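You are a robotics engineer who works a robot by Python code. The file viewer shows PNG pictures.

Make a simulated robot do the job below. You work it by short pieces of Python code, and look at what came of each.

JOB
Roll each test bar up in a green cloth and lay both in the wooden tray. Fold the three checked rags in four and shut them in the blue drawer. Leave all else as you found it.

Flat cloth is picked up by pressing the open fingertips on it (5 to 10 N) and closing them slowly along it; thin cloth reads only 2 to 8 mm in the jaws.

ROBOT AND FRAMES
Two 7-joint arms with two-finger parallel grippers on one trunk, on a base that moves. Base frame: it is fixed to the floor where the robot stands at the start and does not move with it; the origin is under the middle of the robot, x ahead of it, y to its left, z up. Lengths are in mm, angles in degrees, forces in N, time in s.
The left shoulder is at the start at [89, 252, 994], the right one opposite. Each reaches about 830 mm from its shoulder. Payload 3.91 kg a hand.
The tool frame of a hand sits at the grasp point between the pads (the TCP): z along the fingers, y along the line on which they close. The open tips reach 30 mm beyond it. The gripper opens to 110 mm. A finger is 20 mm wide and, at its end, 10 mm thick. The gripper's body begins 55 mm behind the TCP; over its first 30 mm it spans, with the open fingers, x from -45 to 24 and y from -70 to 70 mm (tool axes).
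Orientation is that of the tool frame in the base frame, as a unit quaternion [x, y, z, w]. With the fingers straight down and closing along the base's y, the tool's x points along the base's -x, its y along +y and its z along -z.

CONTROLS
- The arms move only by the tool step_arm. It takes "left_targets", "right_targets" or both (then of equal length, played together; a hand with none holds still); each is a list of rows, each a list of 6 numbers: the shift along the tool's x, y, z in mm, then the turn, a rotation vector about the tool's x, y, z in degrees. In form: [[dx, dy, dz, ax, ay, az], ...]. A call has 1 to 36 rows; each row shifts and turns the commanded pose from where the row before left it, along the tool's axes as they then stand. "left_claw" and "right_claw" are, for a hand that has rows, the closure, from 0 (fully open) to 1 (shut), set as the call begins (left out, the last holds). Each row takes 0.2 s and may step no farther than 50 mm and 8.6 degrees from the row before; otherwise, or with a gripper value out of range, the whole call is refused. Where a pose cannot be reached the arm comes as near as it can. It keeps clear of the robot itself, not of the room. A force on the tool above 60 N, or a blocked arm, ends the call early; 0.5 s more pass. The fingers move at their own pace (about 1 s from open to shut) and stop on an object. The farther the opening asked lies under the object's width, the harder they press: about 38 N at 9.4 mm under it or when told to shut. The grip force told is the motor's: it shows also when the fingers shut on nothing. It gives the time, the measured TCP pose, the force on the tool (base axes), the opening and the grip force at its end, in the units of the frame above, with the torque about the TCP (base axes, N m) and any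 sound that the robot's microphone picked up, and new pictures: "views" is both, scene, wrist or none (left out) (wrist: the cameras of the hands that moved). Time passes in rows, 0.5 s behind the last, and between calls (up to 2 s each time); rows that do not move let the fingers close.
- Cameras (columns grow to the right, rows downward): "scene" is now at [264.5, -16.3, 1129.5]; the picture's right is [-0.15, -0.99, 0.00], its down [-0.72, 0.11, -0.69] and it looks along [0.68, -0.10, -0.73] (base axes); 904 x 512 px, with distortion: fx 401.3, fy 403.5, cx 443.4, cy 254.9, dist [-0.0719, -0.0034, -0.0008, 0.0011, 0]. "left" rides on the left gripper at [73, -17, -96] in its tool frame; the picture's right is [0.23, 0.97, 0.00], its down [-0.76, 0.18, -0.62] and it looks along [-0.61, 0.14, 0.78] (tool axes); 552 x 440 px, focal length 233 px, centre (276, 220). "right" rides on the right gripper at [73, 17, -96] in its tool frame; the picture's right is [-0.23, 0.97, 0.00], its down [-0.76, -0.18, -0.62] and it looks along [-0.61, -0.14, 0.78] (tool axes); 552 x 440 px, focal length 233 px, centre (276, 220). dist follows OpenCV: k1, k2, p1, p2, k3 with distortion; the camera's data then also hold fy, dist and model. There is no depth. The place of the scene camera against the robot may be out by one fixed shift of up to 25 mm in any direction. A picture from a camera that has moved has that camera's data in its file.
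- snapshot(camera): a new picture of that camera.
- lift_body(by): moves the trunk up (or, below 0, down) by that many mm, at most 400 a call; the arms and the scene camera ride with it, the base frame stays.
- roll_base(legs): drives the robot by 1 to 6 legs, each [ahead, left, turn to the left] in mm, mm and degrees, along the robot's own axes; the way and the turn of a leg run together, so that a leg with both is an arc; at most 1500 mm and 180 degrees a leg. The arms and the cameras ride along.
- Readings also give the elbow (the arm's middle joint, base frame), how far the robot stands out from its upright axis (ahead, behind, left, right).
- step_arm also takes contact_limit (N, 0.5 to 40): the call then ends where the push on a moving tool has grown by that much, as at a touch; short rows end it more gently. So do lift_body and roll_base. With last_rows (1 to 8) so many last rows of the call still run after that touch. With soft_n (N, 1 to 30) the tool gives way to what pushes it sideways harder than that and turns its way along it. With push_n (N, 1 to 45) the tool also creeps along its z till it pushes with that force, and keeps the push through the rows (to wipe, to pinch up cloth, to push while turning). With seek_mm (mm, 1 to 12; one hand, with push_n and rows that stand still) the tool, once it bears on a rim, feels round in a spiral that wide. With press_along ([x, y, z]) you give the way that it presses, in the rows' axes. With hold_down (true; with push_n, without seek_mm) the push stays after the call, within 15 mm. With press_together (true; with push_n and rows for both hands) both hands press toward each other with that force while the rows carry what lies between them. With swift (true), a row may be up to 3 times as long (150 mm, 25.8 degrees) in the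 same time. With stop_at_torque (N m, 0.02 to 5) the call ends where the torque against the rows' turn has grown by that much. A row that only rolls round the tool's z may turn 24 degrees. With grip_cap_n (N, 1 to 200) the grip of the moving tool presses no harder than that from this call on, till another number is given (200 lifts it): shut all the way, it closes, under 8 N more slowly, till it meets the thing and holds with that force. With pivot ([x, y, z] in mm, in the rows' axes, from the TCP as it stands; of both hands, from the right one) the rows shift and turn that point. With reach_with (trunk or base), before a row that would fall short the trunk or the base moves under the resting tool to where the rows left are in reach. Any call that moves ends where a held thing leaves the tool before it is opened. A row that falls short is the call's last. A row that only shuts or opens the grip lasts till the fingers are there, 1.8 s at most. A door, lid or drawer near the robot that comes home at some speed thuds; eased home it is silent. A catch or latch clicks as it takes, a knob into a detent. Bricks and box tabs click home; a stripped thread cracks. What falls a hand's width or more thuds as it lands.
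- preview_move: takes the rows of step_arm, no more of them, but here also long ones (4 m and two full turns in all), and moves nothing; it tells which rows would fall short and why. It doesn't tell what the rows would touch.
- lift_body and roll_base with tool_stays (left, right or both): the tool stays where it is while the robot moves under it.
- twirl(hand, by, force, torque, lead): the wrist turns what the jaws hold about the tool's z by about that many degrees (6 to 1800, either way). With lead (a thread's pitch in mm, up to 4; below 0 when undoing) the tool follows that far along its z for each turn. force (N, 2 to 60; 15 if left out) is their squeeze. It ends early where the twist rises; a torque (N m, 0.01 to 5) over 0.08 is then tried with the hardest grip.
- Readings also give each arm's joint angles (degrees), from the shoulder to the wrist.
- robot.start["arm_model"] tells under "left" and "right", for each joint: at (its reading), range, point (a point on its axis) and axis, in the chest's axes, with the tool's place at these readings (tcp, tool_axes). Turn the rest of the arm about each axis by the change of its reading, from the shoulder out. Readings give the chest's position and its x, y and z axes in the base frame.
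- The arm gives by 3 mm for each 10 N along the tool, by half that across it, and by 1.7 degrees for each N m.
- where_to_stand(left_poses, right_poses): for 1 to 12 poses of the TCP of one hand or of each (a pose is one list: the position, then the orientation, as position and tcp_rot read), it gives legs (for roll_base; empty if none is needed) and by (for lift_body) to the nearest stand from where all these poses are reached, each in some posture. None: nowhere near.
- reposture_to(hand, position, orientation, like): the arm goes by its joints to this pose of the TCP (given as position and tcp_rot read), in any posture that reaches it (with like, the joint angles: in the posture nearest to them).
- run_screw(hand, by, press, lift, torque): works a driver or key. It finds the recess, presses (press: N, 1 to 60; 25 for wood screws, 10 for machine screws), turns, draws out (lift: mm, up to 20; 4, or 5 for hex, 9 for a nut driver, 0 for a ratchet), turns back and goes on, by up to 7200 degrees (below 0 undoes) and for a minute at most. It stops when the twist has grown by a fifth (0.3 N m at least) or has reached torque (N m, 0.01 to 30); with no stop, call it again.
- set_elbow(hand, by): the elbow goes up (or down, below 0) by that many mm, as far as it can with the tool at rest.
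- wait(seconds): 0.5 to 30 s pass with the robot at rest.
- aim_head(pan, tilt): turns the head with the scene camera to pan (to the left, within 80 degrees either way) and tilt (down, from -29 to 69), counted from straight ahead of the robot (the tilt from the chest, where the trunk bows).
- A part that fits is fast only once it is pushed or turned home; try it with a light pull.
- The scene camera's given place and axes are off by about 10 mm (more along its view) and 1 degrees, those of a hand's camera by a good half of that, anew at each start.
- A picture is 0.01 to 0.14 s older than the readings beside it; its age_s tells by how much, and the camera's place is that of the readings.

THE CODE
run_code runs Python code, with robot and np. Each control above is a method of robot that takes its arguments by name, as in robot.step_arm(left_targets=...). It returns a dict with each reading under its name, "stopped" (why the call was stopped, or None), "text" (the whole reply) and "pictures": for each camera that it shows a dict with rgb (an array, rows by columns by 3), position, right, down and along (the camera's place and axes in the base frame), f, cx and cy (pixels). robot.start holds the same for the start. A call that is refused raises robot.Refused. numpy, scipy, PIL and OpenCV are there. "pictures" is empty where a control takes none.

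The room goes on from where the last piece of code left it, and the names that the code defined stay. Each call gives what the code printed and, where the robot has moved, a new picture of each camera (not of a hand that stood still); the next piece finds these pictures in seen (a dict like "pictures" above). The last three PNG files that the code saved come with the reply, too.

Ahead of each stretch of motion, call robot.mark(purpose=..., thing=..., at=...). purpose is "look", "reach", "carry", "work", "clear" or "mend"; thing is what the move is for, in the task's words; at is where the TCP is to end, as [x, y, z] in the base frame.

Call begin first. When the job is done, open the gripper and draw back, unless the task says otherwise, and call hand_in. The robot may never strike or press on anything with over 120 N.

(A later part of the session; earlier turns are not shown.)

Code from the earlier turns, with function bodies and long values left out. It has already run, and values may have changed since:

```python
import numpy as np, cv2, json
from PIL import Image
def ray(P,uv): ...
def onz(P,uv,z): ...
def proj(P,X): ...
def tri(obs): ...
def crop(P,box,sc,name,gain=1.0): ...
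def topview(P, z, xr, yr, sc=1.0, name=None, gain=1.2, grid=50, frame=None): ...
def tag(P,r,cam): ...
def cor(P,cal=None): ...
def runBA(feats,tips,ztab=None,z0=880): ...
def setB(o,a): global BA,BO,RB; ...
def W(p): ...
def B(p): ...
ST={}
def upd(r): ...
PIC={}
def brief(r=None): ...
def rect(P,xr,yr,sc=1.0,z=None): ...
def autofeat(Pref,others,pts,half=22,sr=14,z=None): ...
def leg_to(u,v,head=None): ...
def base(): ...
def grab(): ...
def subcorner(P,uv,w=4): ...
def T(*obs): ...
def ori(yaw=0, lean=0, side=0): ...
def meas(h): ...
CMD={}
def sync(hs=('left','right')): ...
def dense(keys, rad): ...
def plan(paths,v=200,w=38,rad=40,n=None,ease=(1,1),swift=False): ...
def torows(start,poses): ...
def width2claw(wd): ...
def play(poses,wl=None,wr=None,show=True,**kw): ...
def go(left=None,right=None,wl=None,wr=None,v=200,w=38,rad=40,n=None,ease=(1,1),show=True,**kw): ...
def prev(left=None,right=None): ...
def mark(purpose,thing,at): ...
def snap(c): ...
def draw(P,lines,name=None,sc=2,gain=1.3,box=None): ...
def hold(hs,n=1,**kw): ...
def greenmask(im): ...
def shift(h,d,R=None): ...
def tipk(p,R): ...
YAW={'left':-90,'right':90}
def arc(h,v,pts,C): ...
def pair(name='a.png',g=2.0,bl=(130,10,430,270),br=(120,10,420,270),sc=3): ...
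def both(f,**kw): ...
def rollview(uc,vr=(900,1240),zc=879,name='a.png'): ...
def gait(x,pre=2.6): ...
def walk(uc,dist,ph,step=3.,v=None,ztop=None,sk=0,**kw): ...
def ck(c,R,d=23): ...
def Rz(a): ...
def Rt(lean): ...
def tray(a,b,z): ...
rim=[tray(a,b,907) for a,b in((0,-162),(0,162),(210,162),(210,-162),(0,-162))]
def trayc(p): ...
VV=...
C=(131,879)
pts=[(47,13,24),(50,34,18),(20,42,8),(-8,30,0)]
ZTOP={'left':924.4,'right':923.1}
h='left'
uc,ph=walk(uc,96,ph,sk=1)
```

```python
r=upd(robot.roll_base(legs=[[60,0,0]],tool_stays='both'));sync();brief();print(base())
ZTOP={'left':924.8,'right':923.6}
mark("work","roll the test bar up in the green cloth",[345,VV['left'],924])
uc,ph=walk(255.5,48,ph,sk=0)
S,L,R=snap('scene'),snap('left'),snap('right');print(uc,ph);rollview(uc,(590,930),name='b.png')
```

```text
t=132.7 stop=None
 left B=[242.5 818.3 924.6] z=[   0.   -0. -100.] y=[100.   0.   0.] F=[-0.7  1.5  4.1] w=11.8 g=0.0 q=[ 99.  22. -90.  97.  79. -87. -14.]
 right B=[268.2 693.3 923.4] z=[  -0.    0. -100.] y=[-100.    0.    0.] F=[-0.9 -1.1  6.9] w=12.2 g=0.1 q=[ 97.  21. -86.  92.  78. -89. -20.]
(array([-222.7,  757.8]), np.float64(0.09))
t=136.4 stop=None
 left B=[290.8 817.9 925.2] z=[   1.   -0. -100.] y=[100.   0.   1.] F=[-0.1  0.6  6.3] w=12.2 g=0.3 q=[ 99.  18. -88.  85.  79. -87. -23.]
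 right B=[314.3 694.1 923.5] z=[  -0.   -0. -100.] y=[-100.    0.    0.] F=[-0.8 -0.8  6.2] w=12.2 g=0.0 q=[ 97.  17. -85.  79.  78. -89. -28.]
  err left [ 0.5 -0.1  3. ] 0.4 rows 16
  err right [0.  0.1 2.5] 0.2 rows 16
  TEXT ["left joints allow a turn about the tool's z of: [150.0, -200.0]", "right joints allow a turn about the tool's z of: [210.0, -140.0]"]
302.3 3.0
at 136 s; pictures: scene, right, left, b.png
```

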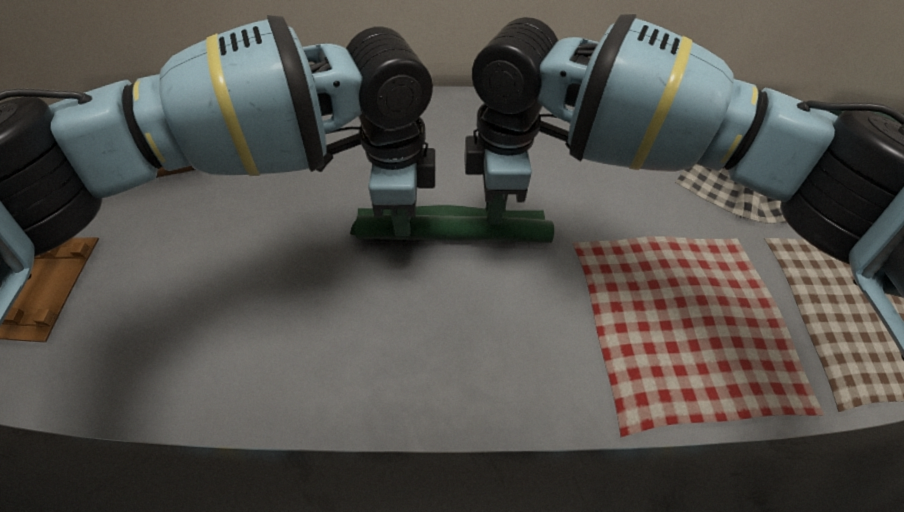

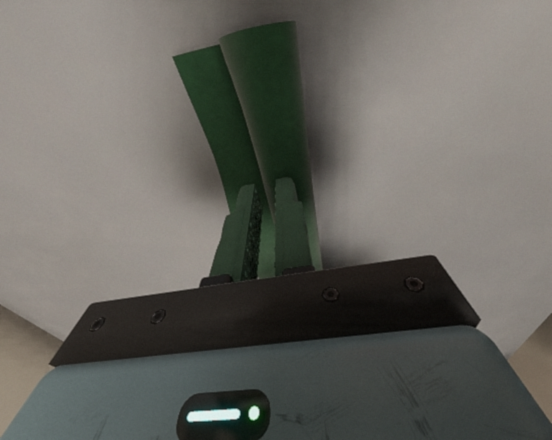

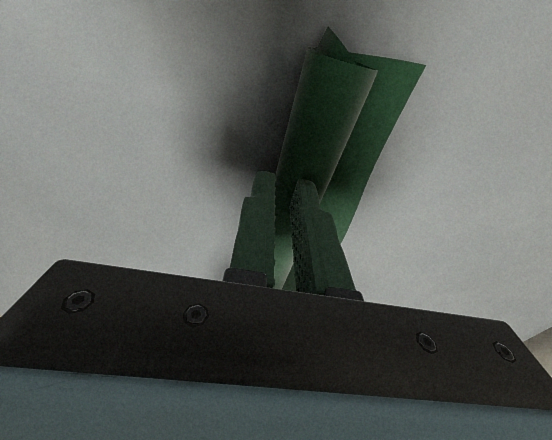

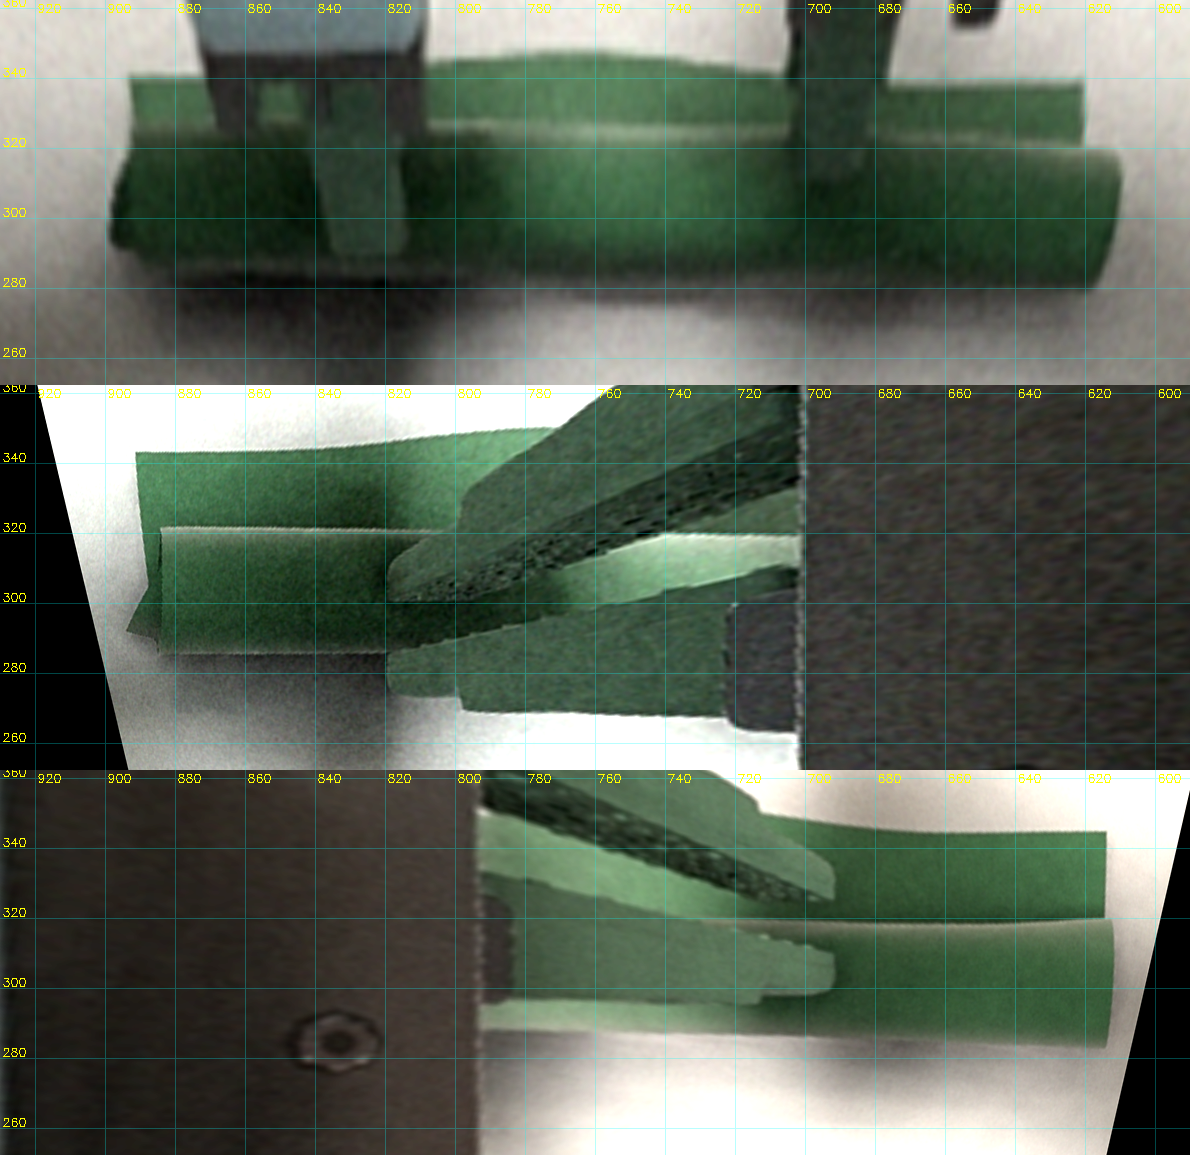

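```python
uc,ph=walk(302.5,54,ph,sk=0)
mark("reach","second rolled test bar",[352,755,903])
Rg=ori(-90,-8)
go(left=[shift('left',[0,0,20])],right=[shift('right',[0,-3,22])],v=100,ease=(1,0),show=False)
go(left=[([350,795,955],ori(-90,-4)),ck([356,755,880],Rg,60)],right=[([320,590,1010],ori(85,-8)),([215,480,1060],ori(80,-10))],wl=56,v=170,rad=25,ease=(0,1))
S,L=snap('scene'),snap('left')
ims=[topview(cor(PIC[c]),880,(300,420),(590,930),3.5,None,grid=20,frame=W,gain=2.0) for c in('scene','left')]
Image.fromarray(np.vstack(ims)).save('a.png')
```

```text
t=140.3 stop=None
 left B=[349.5 817.9 925.8] z=[   0.   -0. -100.] y=[100.   0.   0.] F=[-0.2  0.8  7. ] w=12.2 g=0.4 q=[100.  12. -87.  67.  81. -86. -35.]
 right B=[372.2 693.7 926.3] z=[  -0.   -0. -100.] y=[-100.    0.    0.] F=[-0.1 -0.2  0.3] w=12.2 g=0.1 q=[ 99.  10. -84.  60.  79. -88. -40.]
  err left [ 0.4 -0.1  3.6] 0.3 rows 18
  err right [-0.5 -0.3 -0.3] 0.1 rows 18
  TEXT ["left joints allow a turn about the tool's z of: [130.0, -210.0]", "right joints allow a turn about the tool's z of: [240.0, -130.0]"]
  TEXT ["left joints allow a turn about the tool's z of: [130.0, -210.0]", "right joints allow a turn about the tool's z of: [210.0, -130.0]"]
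t=143.6 stop=None
 left B=[348.3 754.9 939.3] z=[ 14.  -0. -99.] y=[99. -0. 14.] F=[-0.4  0.2  0.3] w=56.6 g=0.2 q=[102.   5. -89.  68.  75. -83. -27.]
 right B=[ 214.9  479.5 1059.9] z=[ 17.  -0. -99.] y=[-97.  17. -17.] F=[ 0.3 -0.3  0.1] w=12.2 g=0.1 q=[106.  61. -76. 122.  86. -95. -20.]
  err left [ 0.7 -0.1 -0.1] 0.1 rows 10
  err right [-0.1 -0.5 -0.1] 0.2 rows 10
  TEXT ["left joints allow a turn about the tool's z of: [140.0, -230.0]", "right joints allow a turn about the tool's z of: [190.0, -150.0]"]
at 144 s; pictures: scene, right, left, a.png
```

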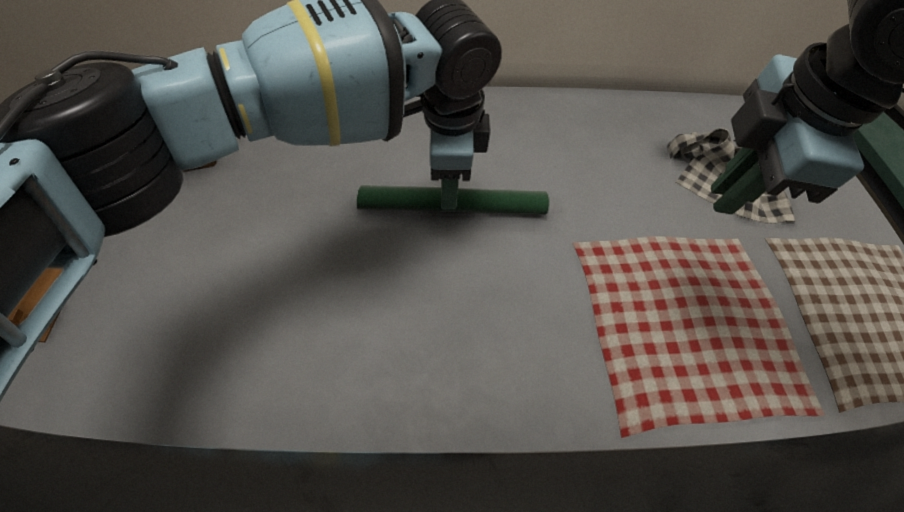

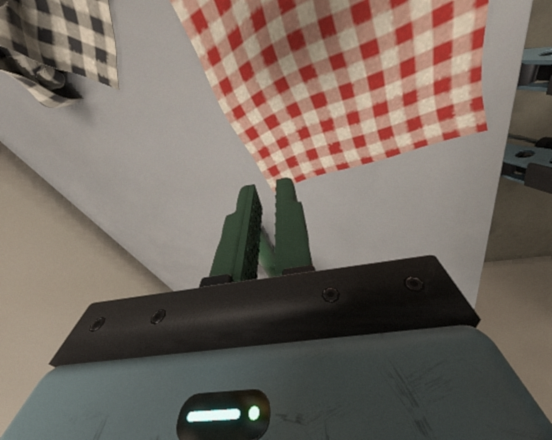

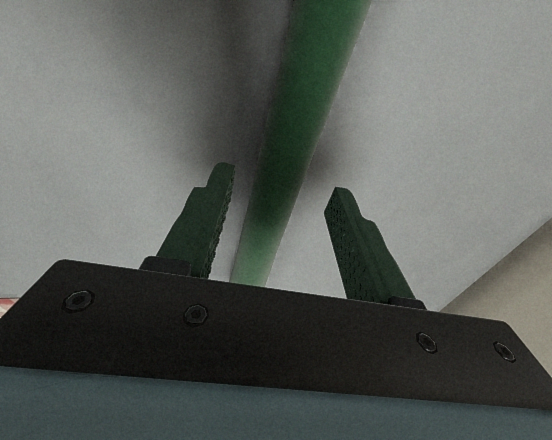

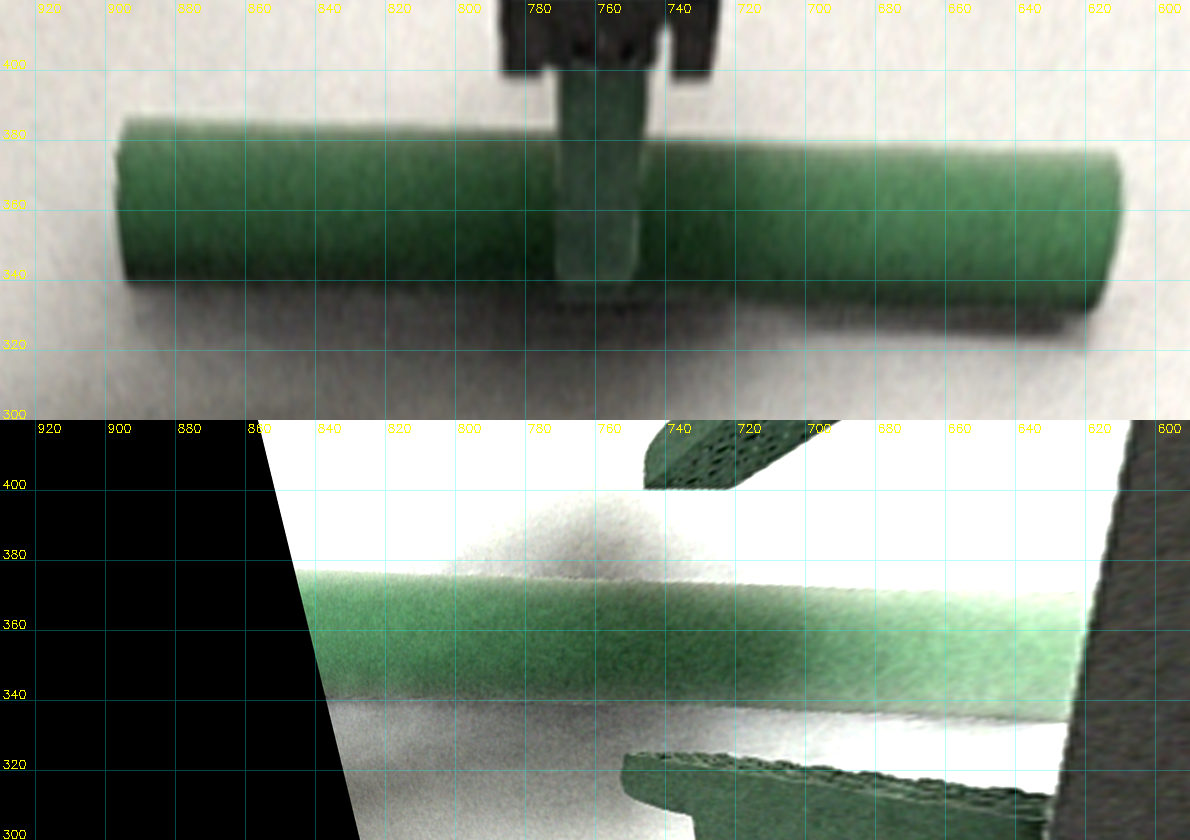

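```python
Rg=ori(-91.7,-8)
go(left=[ck([356.5,753,880],Rg,22.5)],v=80,show=False)
hold(['left'],1,wl=0,show=False)
mark("carry","second rolled test bar",ck(tray(62,0,884),Rt(-4),22.5)[0])
go(left=[shift('left',[-3,0,35]),shift('left',[0,10,80])],v=120)
print(np.array(ST['left_moment'])@RB*100)
assert 29<ST['left_gripper_width']<36 and ST['left_wrist_force'][2]<-8
r=upd(robot.roll_base(legs=[leg_to(-185,960)]));sync();print(base())
k=[ck(tray(20,-130,962),Rz(8)@ori(-90,-10),22.5),ck(tray(47,2,958),Rt(-11),22.5),ck(tray(47,2,935),Rt(-11),22.5)]
r_=prev(left=k+[ck(tray(64,2,884),Rt(-4),22.5)])
if 'every row' in r_['text']:
    go(left=k,v=170,rad=35)
    S,L=snap('scene'),snap('left')
    draw(S,[rim],'a.png',sc=4,box=(60,70,400,270),gain=1.7)
```

```text
TEXT ["left joints allow a turn about the tool's z of: [140.0, -210.0]"]
  TEXT ["left joints allow a turn about the tool's z of: [140.0, -210.0]"]
t=147.6 stop=None
 left B=[353.8 762.6 982.1] z=[ 14.   0. -99.] y=[99. -3. 14.] F=[-0.7  0.3 -9.6] w=31.8 g=37.9 q=[105.   6. -87.  68.  77. -87. -30.]
 right B=[ 215.9  479.8 1060.1] z=[ 17.  -0. -99.] y=[-97.  17. -17.] F=[ 0.2 -0.2  0.3] w=12.2 g=0.0 q=[106.  61. -76. 122.  86. -95. -20.]
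  err left [ 0.5 -0.4 -0.2] 0.1 rows 6
  TEXT ["left joints allow a turn about the tool's z of: [140.0, -230.0]"]
[-2.4 -4.4 -1. ]
(array([-185.6,  956.8]), np.float64(0.29))
every row is in reach
t=158.9 stop=None
 left B=[ 450.3 1322.5  957.2] z=[ 18.   5. -98.] y=[95. 24. 19.] F=[-1.1  0.9 -9.7] w=31.8 g=37.9 q=[102.  42. -84.  67.  77. -79. -51.]
 right B=[ 252.6  678.2 1059.8] z=[ 17.  -0. -99.] y=[-97.  17. -17.] F=[ 0.2 -0.2  0.3] w=12.2 g=0.0 q=[106.  61. -76. 122.  86. -95. -20.]
  err left [-0.7 -0.2  0.1] 0.1 rows 14
  TEXT ["left joints allow a turn about the tool's z of: [120.0, -220.0]"]
at 159 s; pictures: scene, right, left, a.png
```

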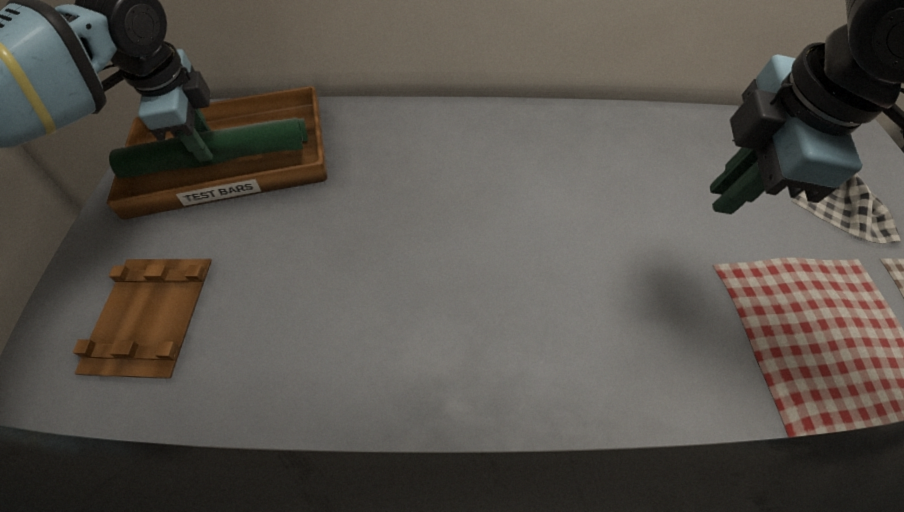

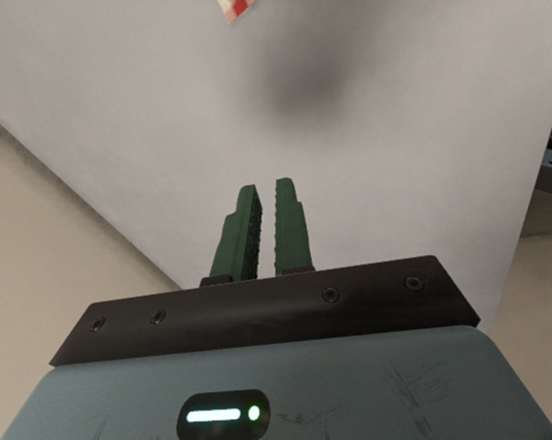

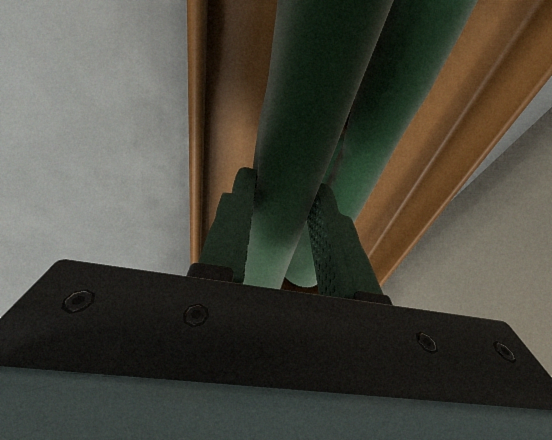

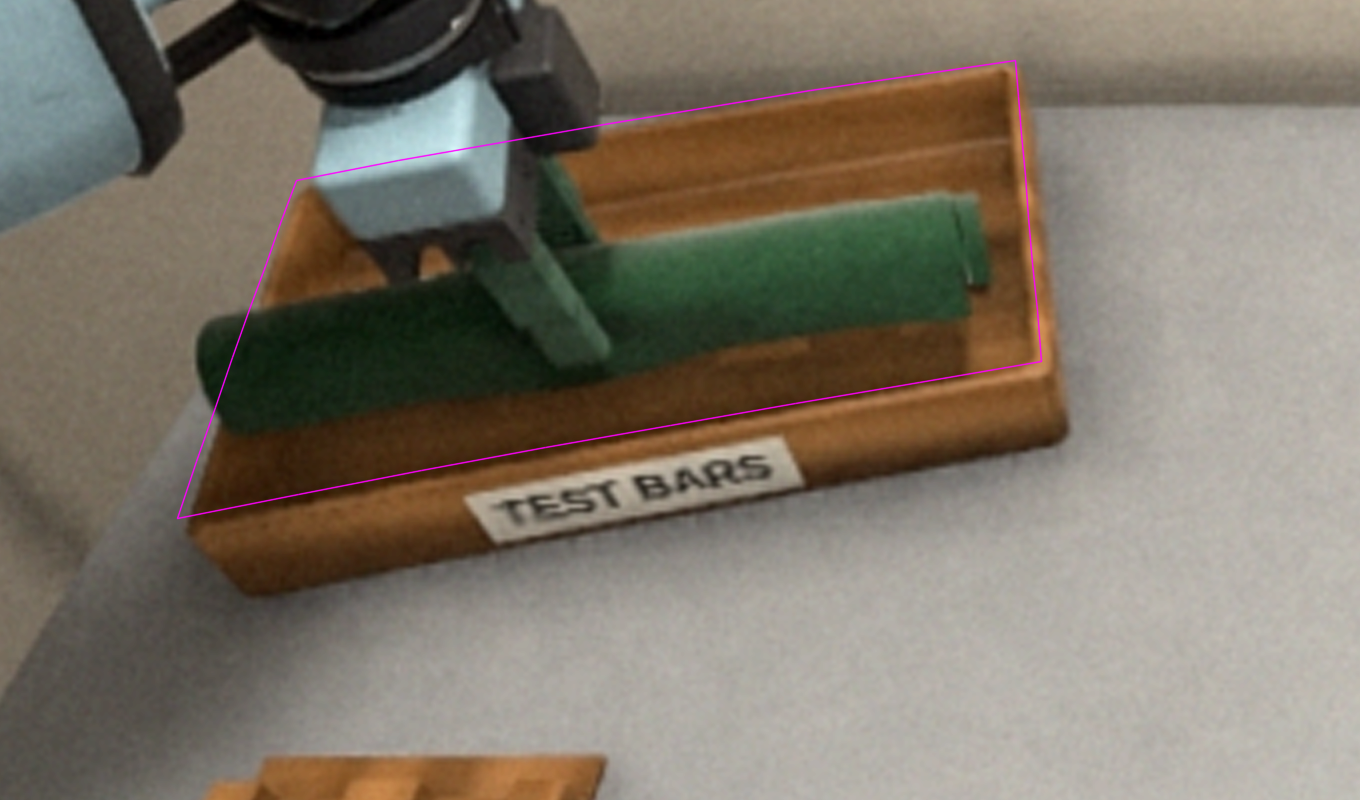

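```python
for uv,z in(((112,163),935),((300,134),935),((106,201),907),((322,163),907)): print(uv,trayc(B(onz(cor(S),uv,z))))
go(left=[ck(tray(46,0,903),Rt(-10),22.5),ck(tray(57,0,893),Rt(-6),22.5),ck(tray(61,0,887),Rt(-4),22.5)],v=55,rad=6,show=False)
r=go(left=[ck(tray(61,0,881),Rt(-4),22.5)],v=18)
```

```text
(112, 163) [ 43.2 142.9 935. ]
(300, 134) [  32.6 -140.1  935. ]
(106, 201) [ -4.8 157.8 907. ]
(322, 163) [  -7.4 -164.4  907. ]
  TEXT ["left joints allow a turn about the tool's z of: [110.0, -230.0]"]
t=162.0 stop=None
 left B=[ 466.8 1323.7  906. ] z=[   7.    2. -100.] y=[97. 24.  7.] F=[-0.2  0.2 -4. ] w=31.8 g=37.9 q=[ 98.  32. -83.  46.  81. -79. -62.]
 right B=[ 252.3  678.  1059.7] z=[ 17.  -0. -99.] y=[-97.  17. -17.] F=[ 0.1 -0.1  0.3] w=12.2 g=0.2 q=[106.  61. -76. 122.  86. -95. -20.]
  err left [-0.9 -1.1  2.6] 0.2 rows 4
  TEXT ["left joints allow a turn about the tool's z of: [110.0, -230.0]"]
at 162 s; pictures: scene, left
```

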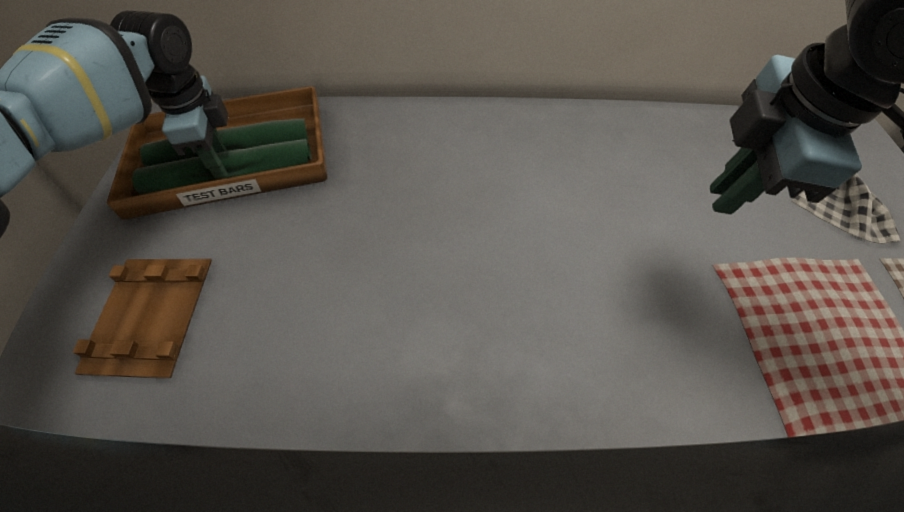

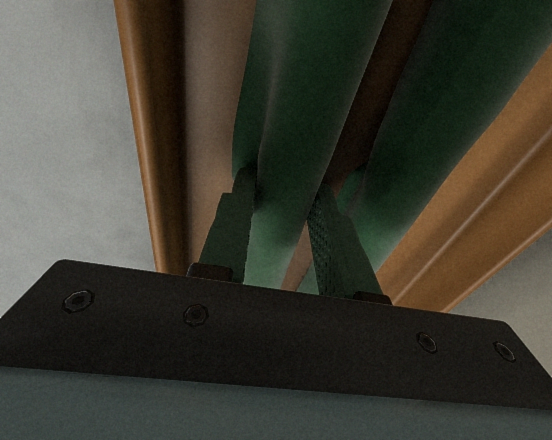

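```python
mark("clear","second rolled test bar",[250,1240,1060])
hold(['left'],2,wl=41,show=False)
go(left=[shift('left',[-2,0,50]),([400,1300,1010],Rz(8)@ori(-88,-6)),([250,1240,1060],ori(-80,-10))],v=170)
S,L=snap('scene'),snap('left')
crop(S,(80,70,360,240),5,'a.png',1.9)
```

```text
TEXT ["left joints allow a turn about the tool's z of: [110.0, -230.0]"]
t=167.0 stop=None
 left B=[ 248.8 1238.9 1061.5] z=[ 17.  -0. -98.] y=[97. 18. 17.] F=[-0.6  0.4  0.2] w=41.1 g=0.1 q=[108.  62. -77. 122.  86. -94. -20.]
 right B=[ 251.8  677.8 1060. ] z=[ 17.  -0. -99.] y=[-97.  17. -17.] F=[ 0.4 -0.1  0.2] w=12.2 g=0.1 q=[106.  61. -76. 122.  86. -96. -20.]
  err left [-1.2 -1.1  1.5] 0.2 rows 11
  TEXT ["left joints allow a turn about the tool's z of: [150.0, -190.0]"]
at 167 s; pictures: scene, left, a.png
```

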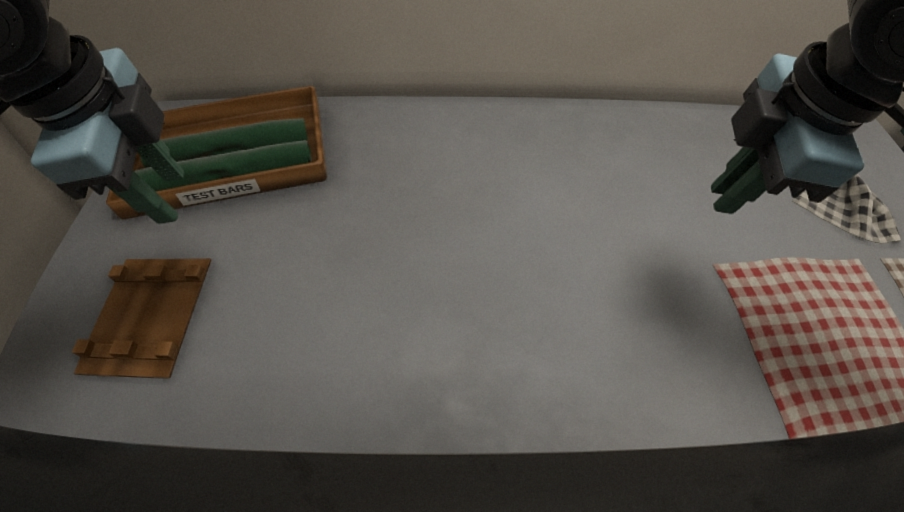

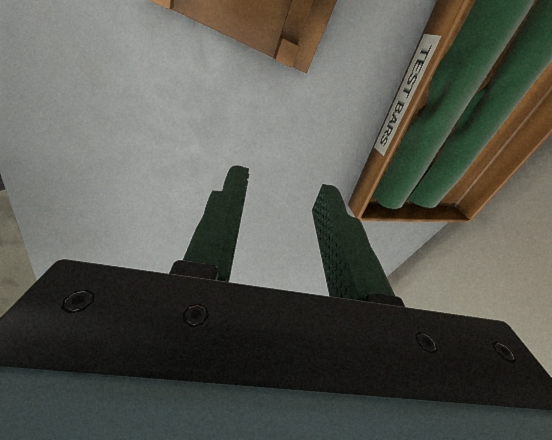

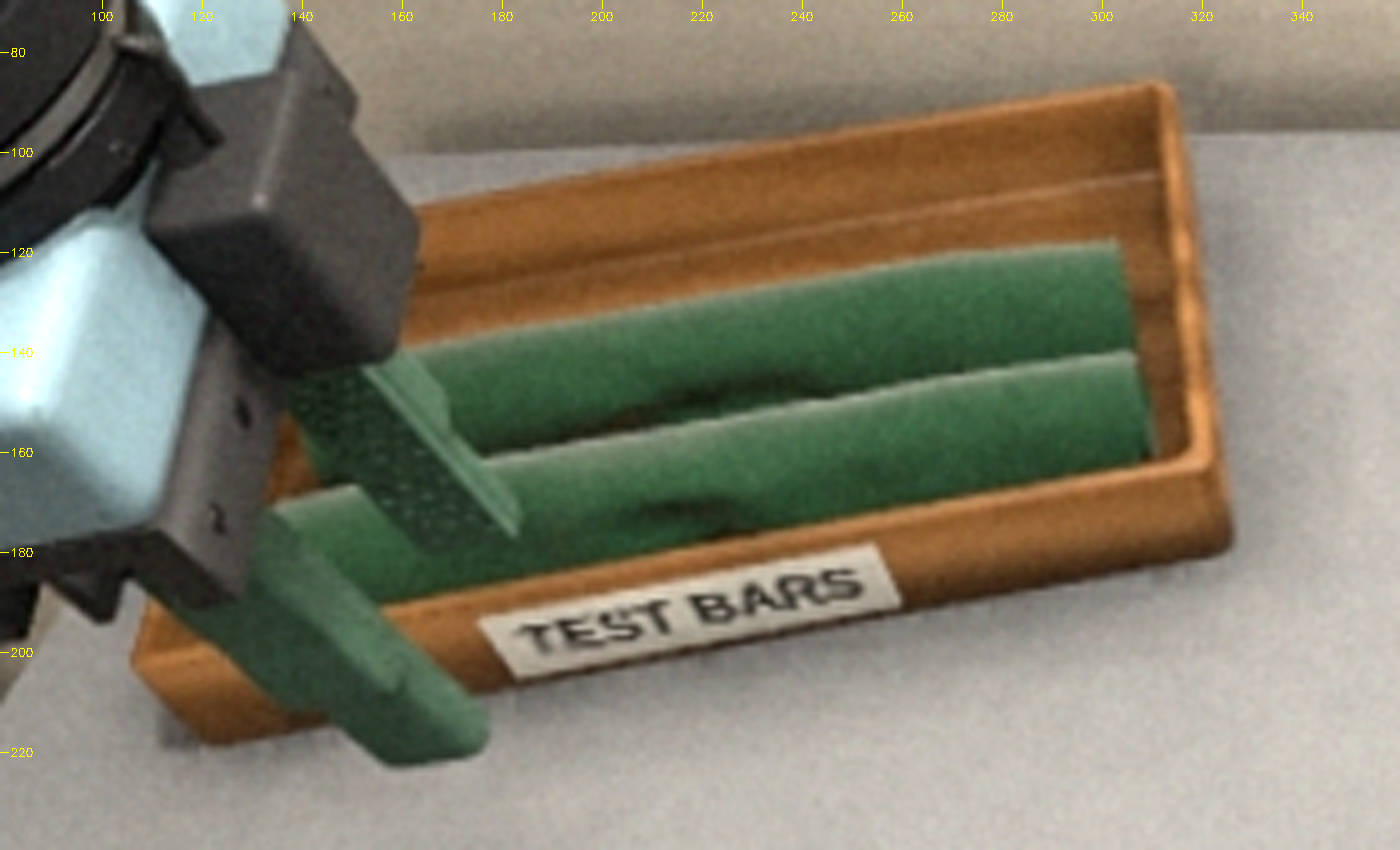

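```python
mark("reach","checked rags",[135,600,1060])
r=upd(robot.roll_base(legs=[[-60,-150,0],[-62,-485,0]]));sync();brief();print(base())
S,L,R=PIC['scene'],snap('left'),snap('right')
topview(cor(S),863,(-30,690),(-20,700),1.6,'a.png',grid=50,frame=W,gain=1.4);
crop(S,(380,80,580,200),6,'b.png',1.5)
```

```text
t=173.1 stop=None
 left B=[ 127.4  607.4 1060.9] z=[ 17.   0. -99.] y=[97. 18. 17.] F=[-0.5  0.6  0.3] w=41.1 g=0.0 q=[108.  62. -77. 122.  86. -94. -20.]
 right B=[ 129.9   46.  1059.8] z=[ 17.  -0. -99.] y=[-97.  17. -17.] F=[ 0.1 -0.3  0.1] w=12.2 g=0.1 q=[106.  61. -76. 122.  86. -96. -20.]
(array([-308. ,  324.2]), np.float64(0.19))
at 173 s; pictures: scene, right, left, a.png, b.png
```

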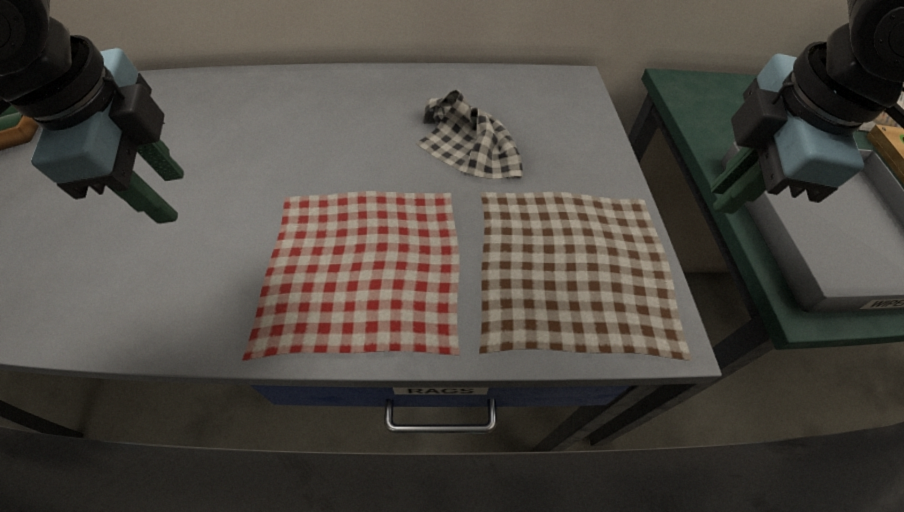

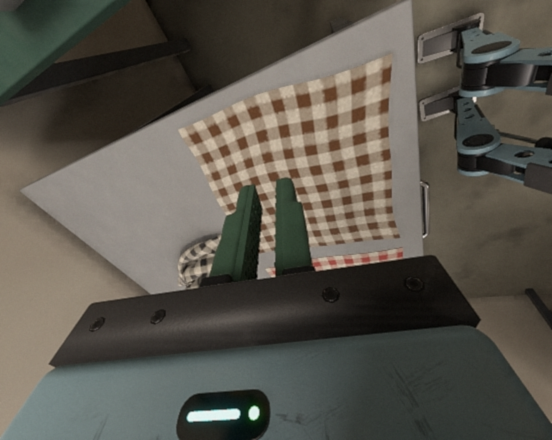

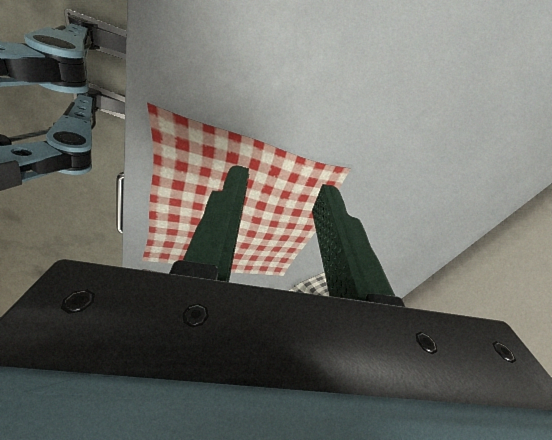

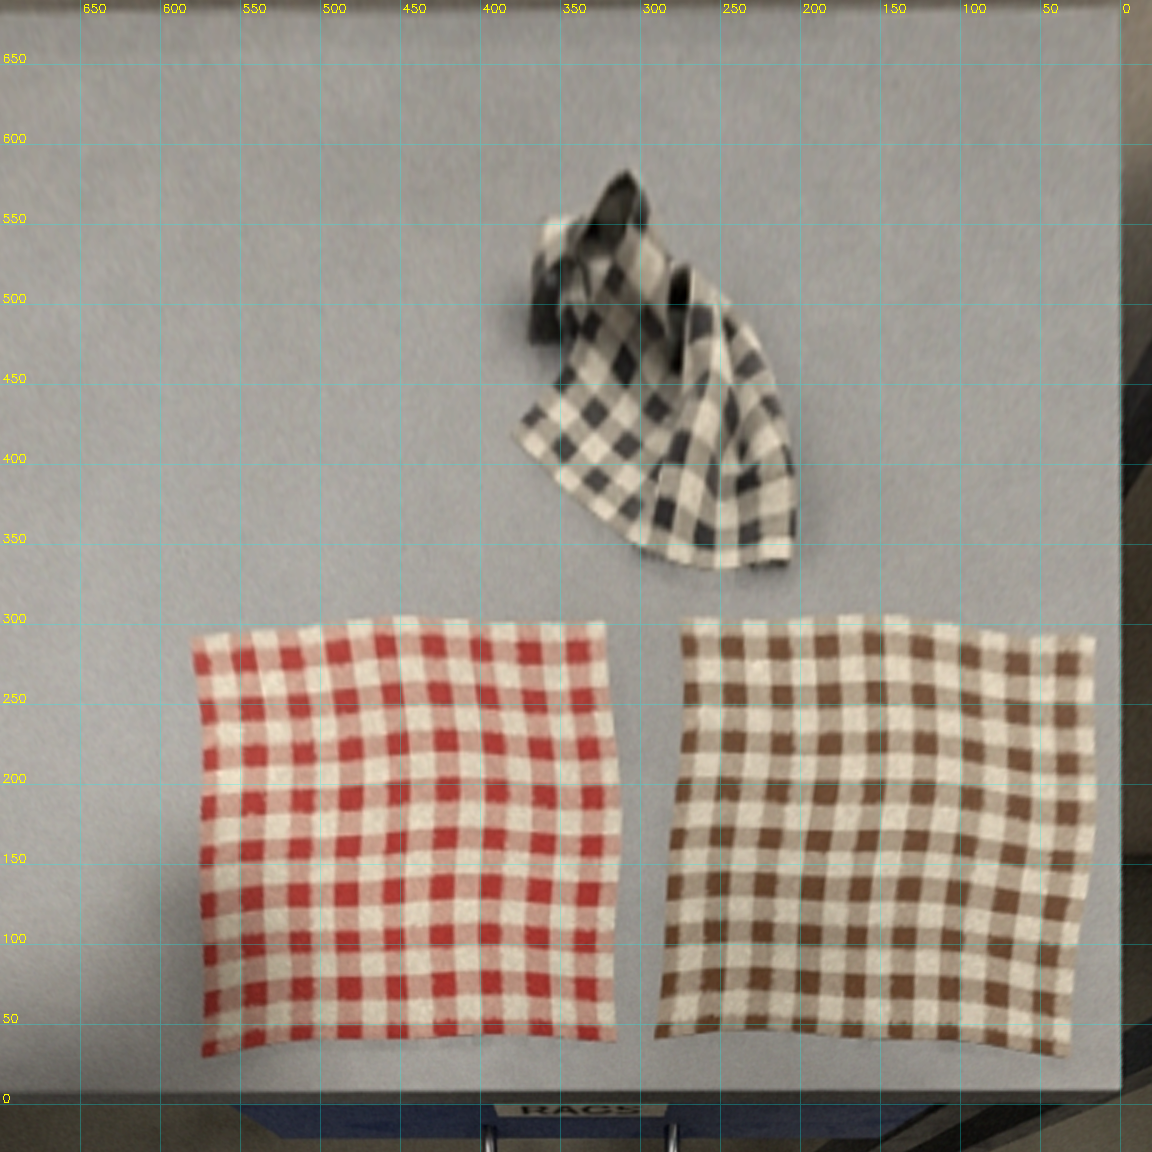

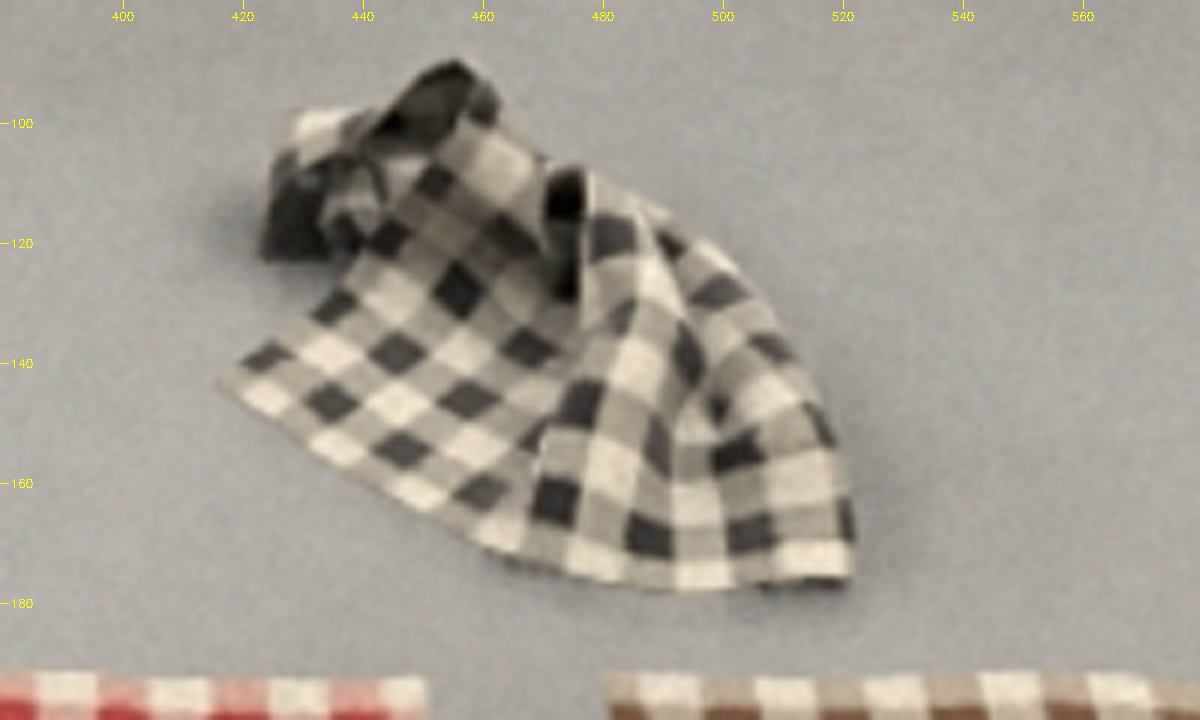

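```python
S5=S
ims=[topview(cor(P),863,(10,320),vr,2.6,None,grid=20,frame=W,gain=1.3) for P,vr in((S,(290,600)),(L,(290,600)),(S,(0,310)),(R,(0,310)))]
Image.fromarray(np.vstack([np.hstack(ims[:2]),np.hstack(ims[2:])])).save('a.png')
```

```text
at 173 s; pictures: a.png
```

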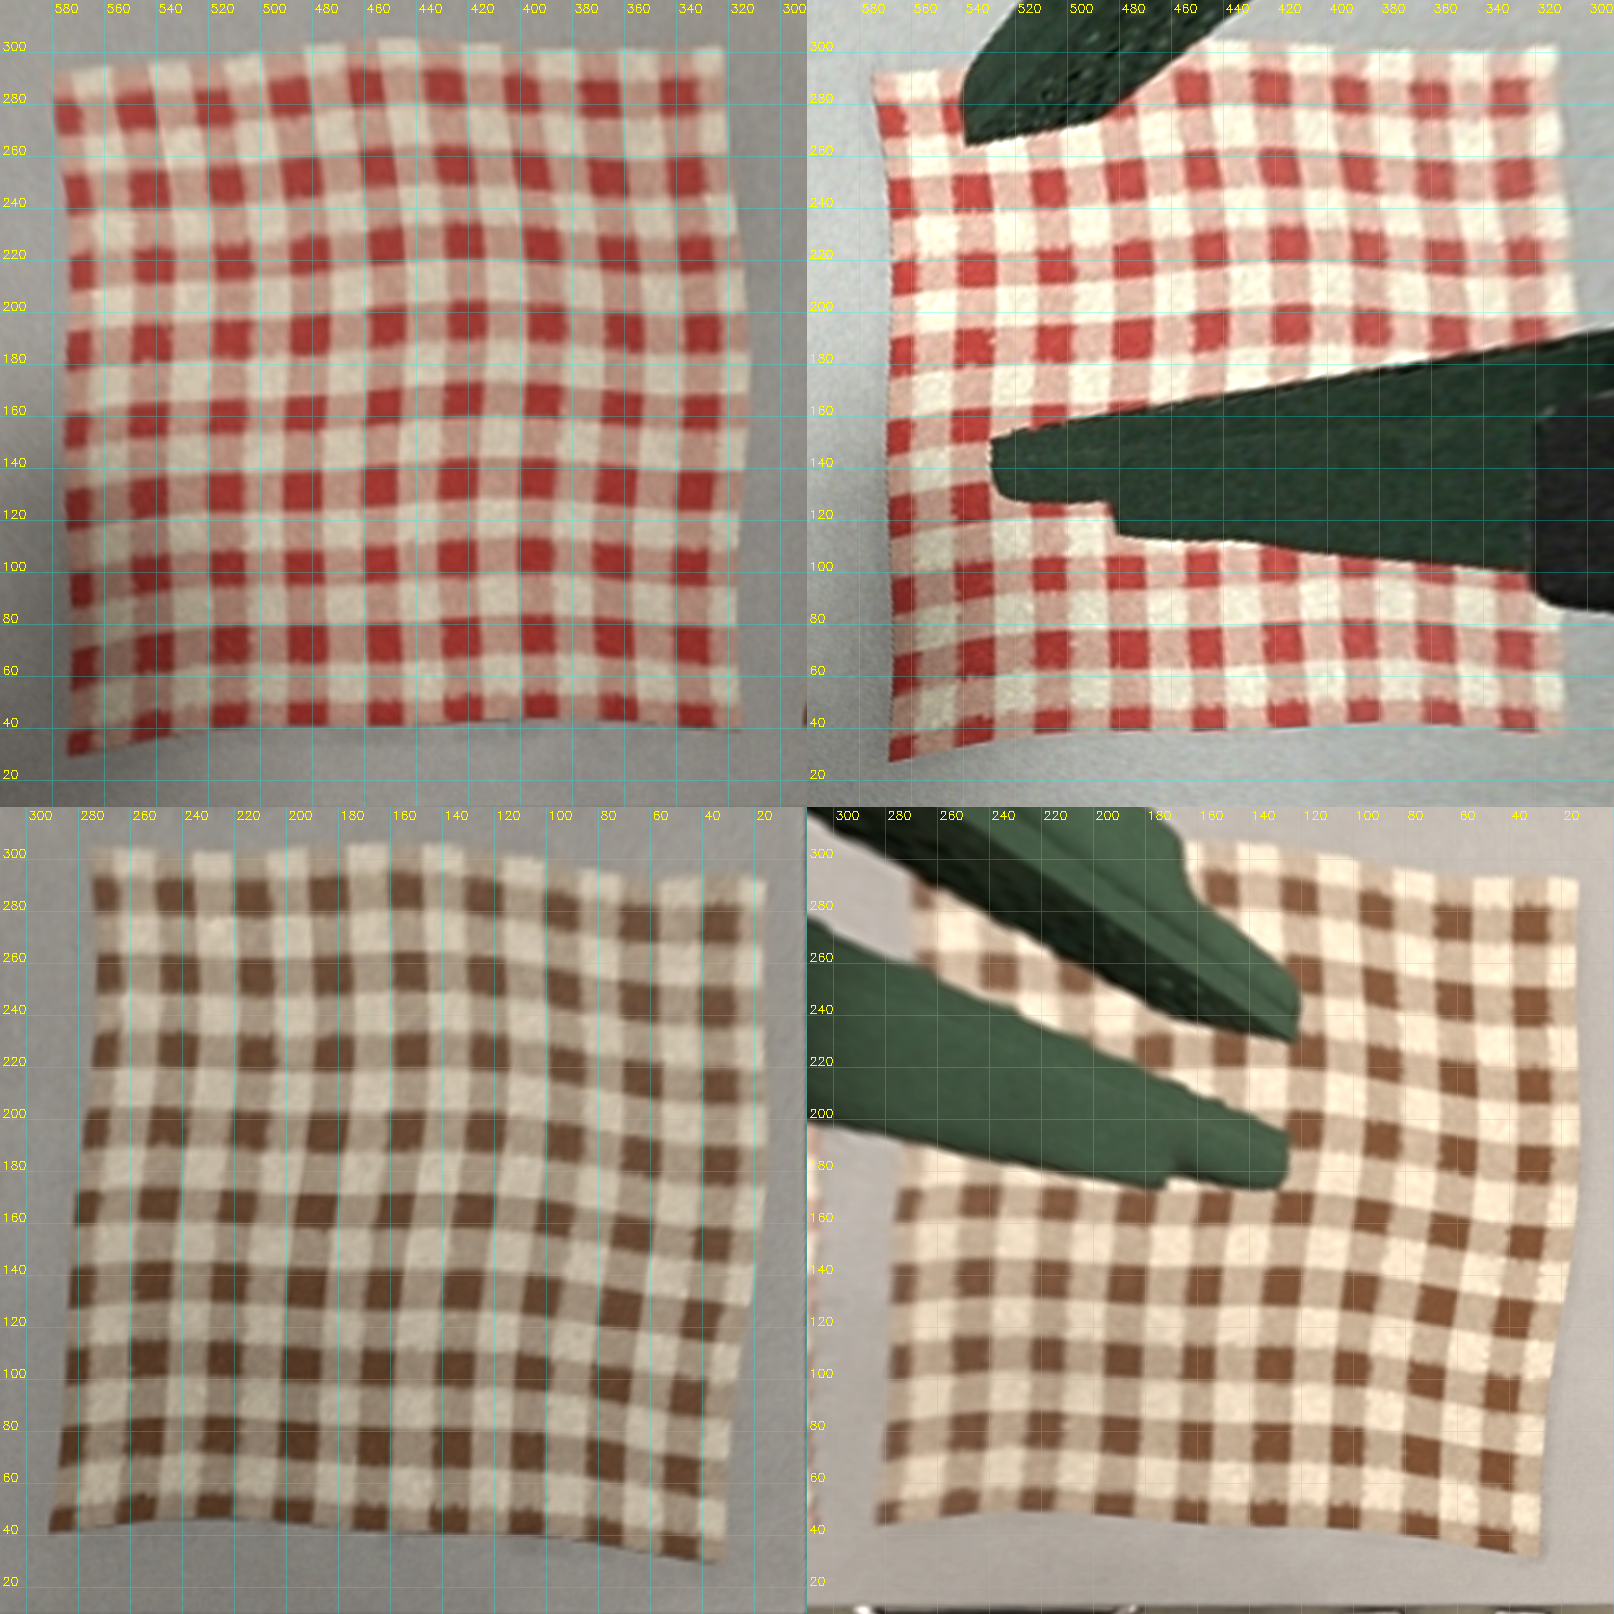

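```python
ZTOUCH={'left':894.3,'right':893.3}
def pinch(hs,n_push=3,force=7,dshift=None):
    hold(hs,n_push,push_n=force,show=False)
    if dshift is None: poses={h:[CMD[h]]*4 for h in hs}
    else: poses={h:[shift(h,np.array(dshift[h])*f) for f in(.4,.8,1,1)] for h in hs}
    r=play(poses,wl=0,wr=0,push_n=force,grip_cap_n=35)
    for h in hs: CMD[h]=(CMD[h][0]-[0,0,2],CMD[h][1])
    return r
PL=np.array([162.5,552]);PR=np.array([169,330]);ya=1.7
mark("reach","red checked rag",[*PL,894])
go(left=[([*PL,960],ori(-90+ya)),([*PL,897],ori(-90+ya))],right=[([160,290,975],ori(90+ya)),([*PR,896],ori(90+ya))],wl=33,wr=33,v=190,rad=45)
r=pinch(['left','right'])
S,L,R=snap('scene'),snap('left'),snap('right')
```

```text
t=175.8 stop=None
 left B=[162.3 552.3 896.4] z=[  -0.   -0. -100.] y=[100.   3.  -0.] F=[-0.5  0.6  0.5] w=32.9 g=0.0 q=[ 93.  46. -87. 104.  77. -84. -30.]
 right B=[168.6 330.9 895.9] z=[   0.   -0. -100.] y=[-100.   -3.   -0.] F=[-0.3  0.3  0.3] w=32.9 g=0.1 q=[ 94.  11. -88.  85.  74. -88. -17.]
  err left [-0.2  0.3 -0.6] 0.4 rows 11
  err right [-0.4  0.9 -0.1] 0.3 rows 11
  TEXT ["left joints allow a turn about the tool's z of: [140.0, -200.0]", "right joints allow a turn about the tool's z of: [200.0, -150.0]"]
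  TEXT ["left joints allow a turn about the tool's z of: [140.0, -210.0]", "right joints allow a turn about the tool's z of: [210.0, -150.0]"]
t=182.3 stop=None
 left B=[162.2 551.2 894.7] z=[  -0.   -1. -100.] y=[100.   3.  -0.] F=[-1.3 -2.7  7.3] w=3.0 g=5.7 q=[ 93.  46. -87. 104.  76. -84. -30.]
 right B=[168.4 332.4 893.4] z=[   0.    1. -100.] y=[-100.   -3.   -0.] F=[0.4 3.6 5.7] w=2.2 g=11.7 q=[ 94.  10. -88.  85.  74. -88. -17.]
  err left [0. 0. 0.] 0.0 rows 4
  err right [0. 0. 0.] 0.0 rows 4
  TEXT ["left joints allow a turn about the tool's z of: [140.0, -210.0]", "right joints allow a turn about the tool's z of: [210.0, -150.0]"]
at 182 s; pictures: scene, right, left
```

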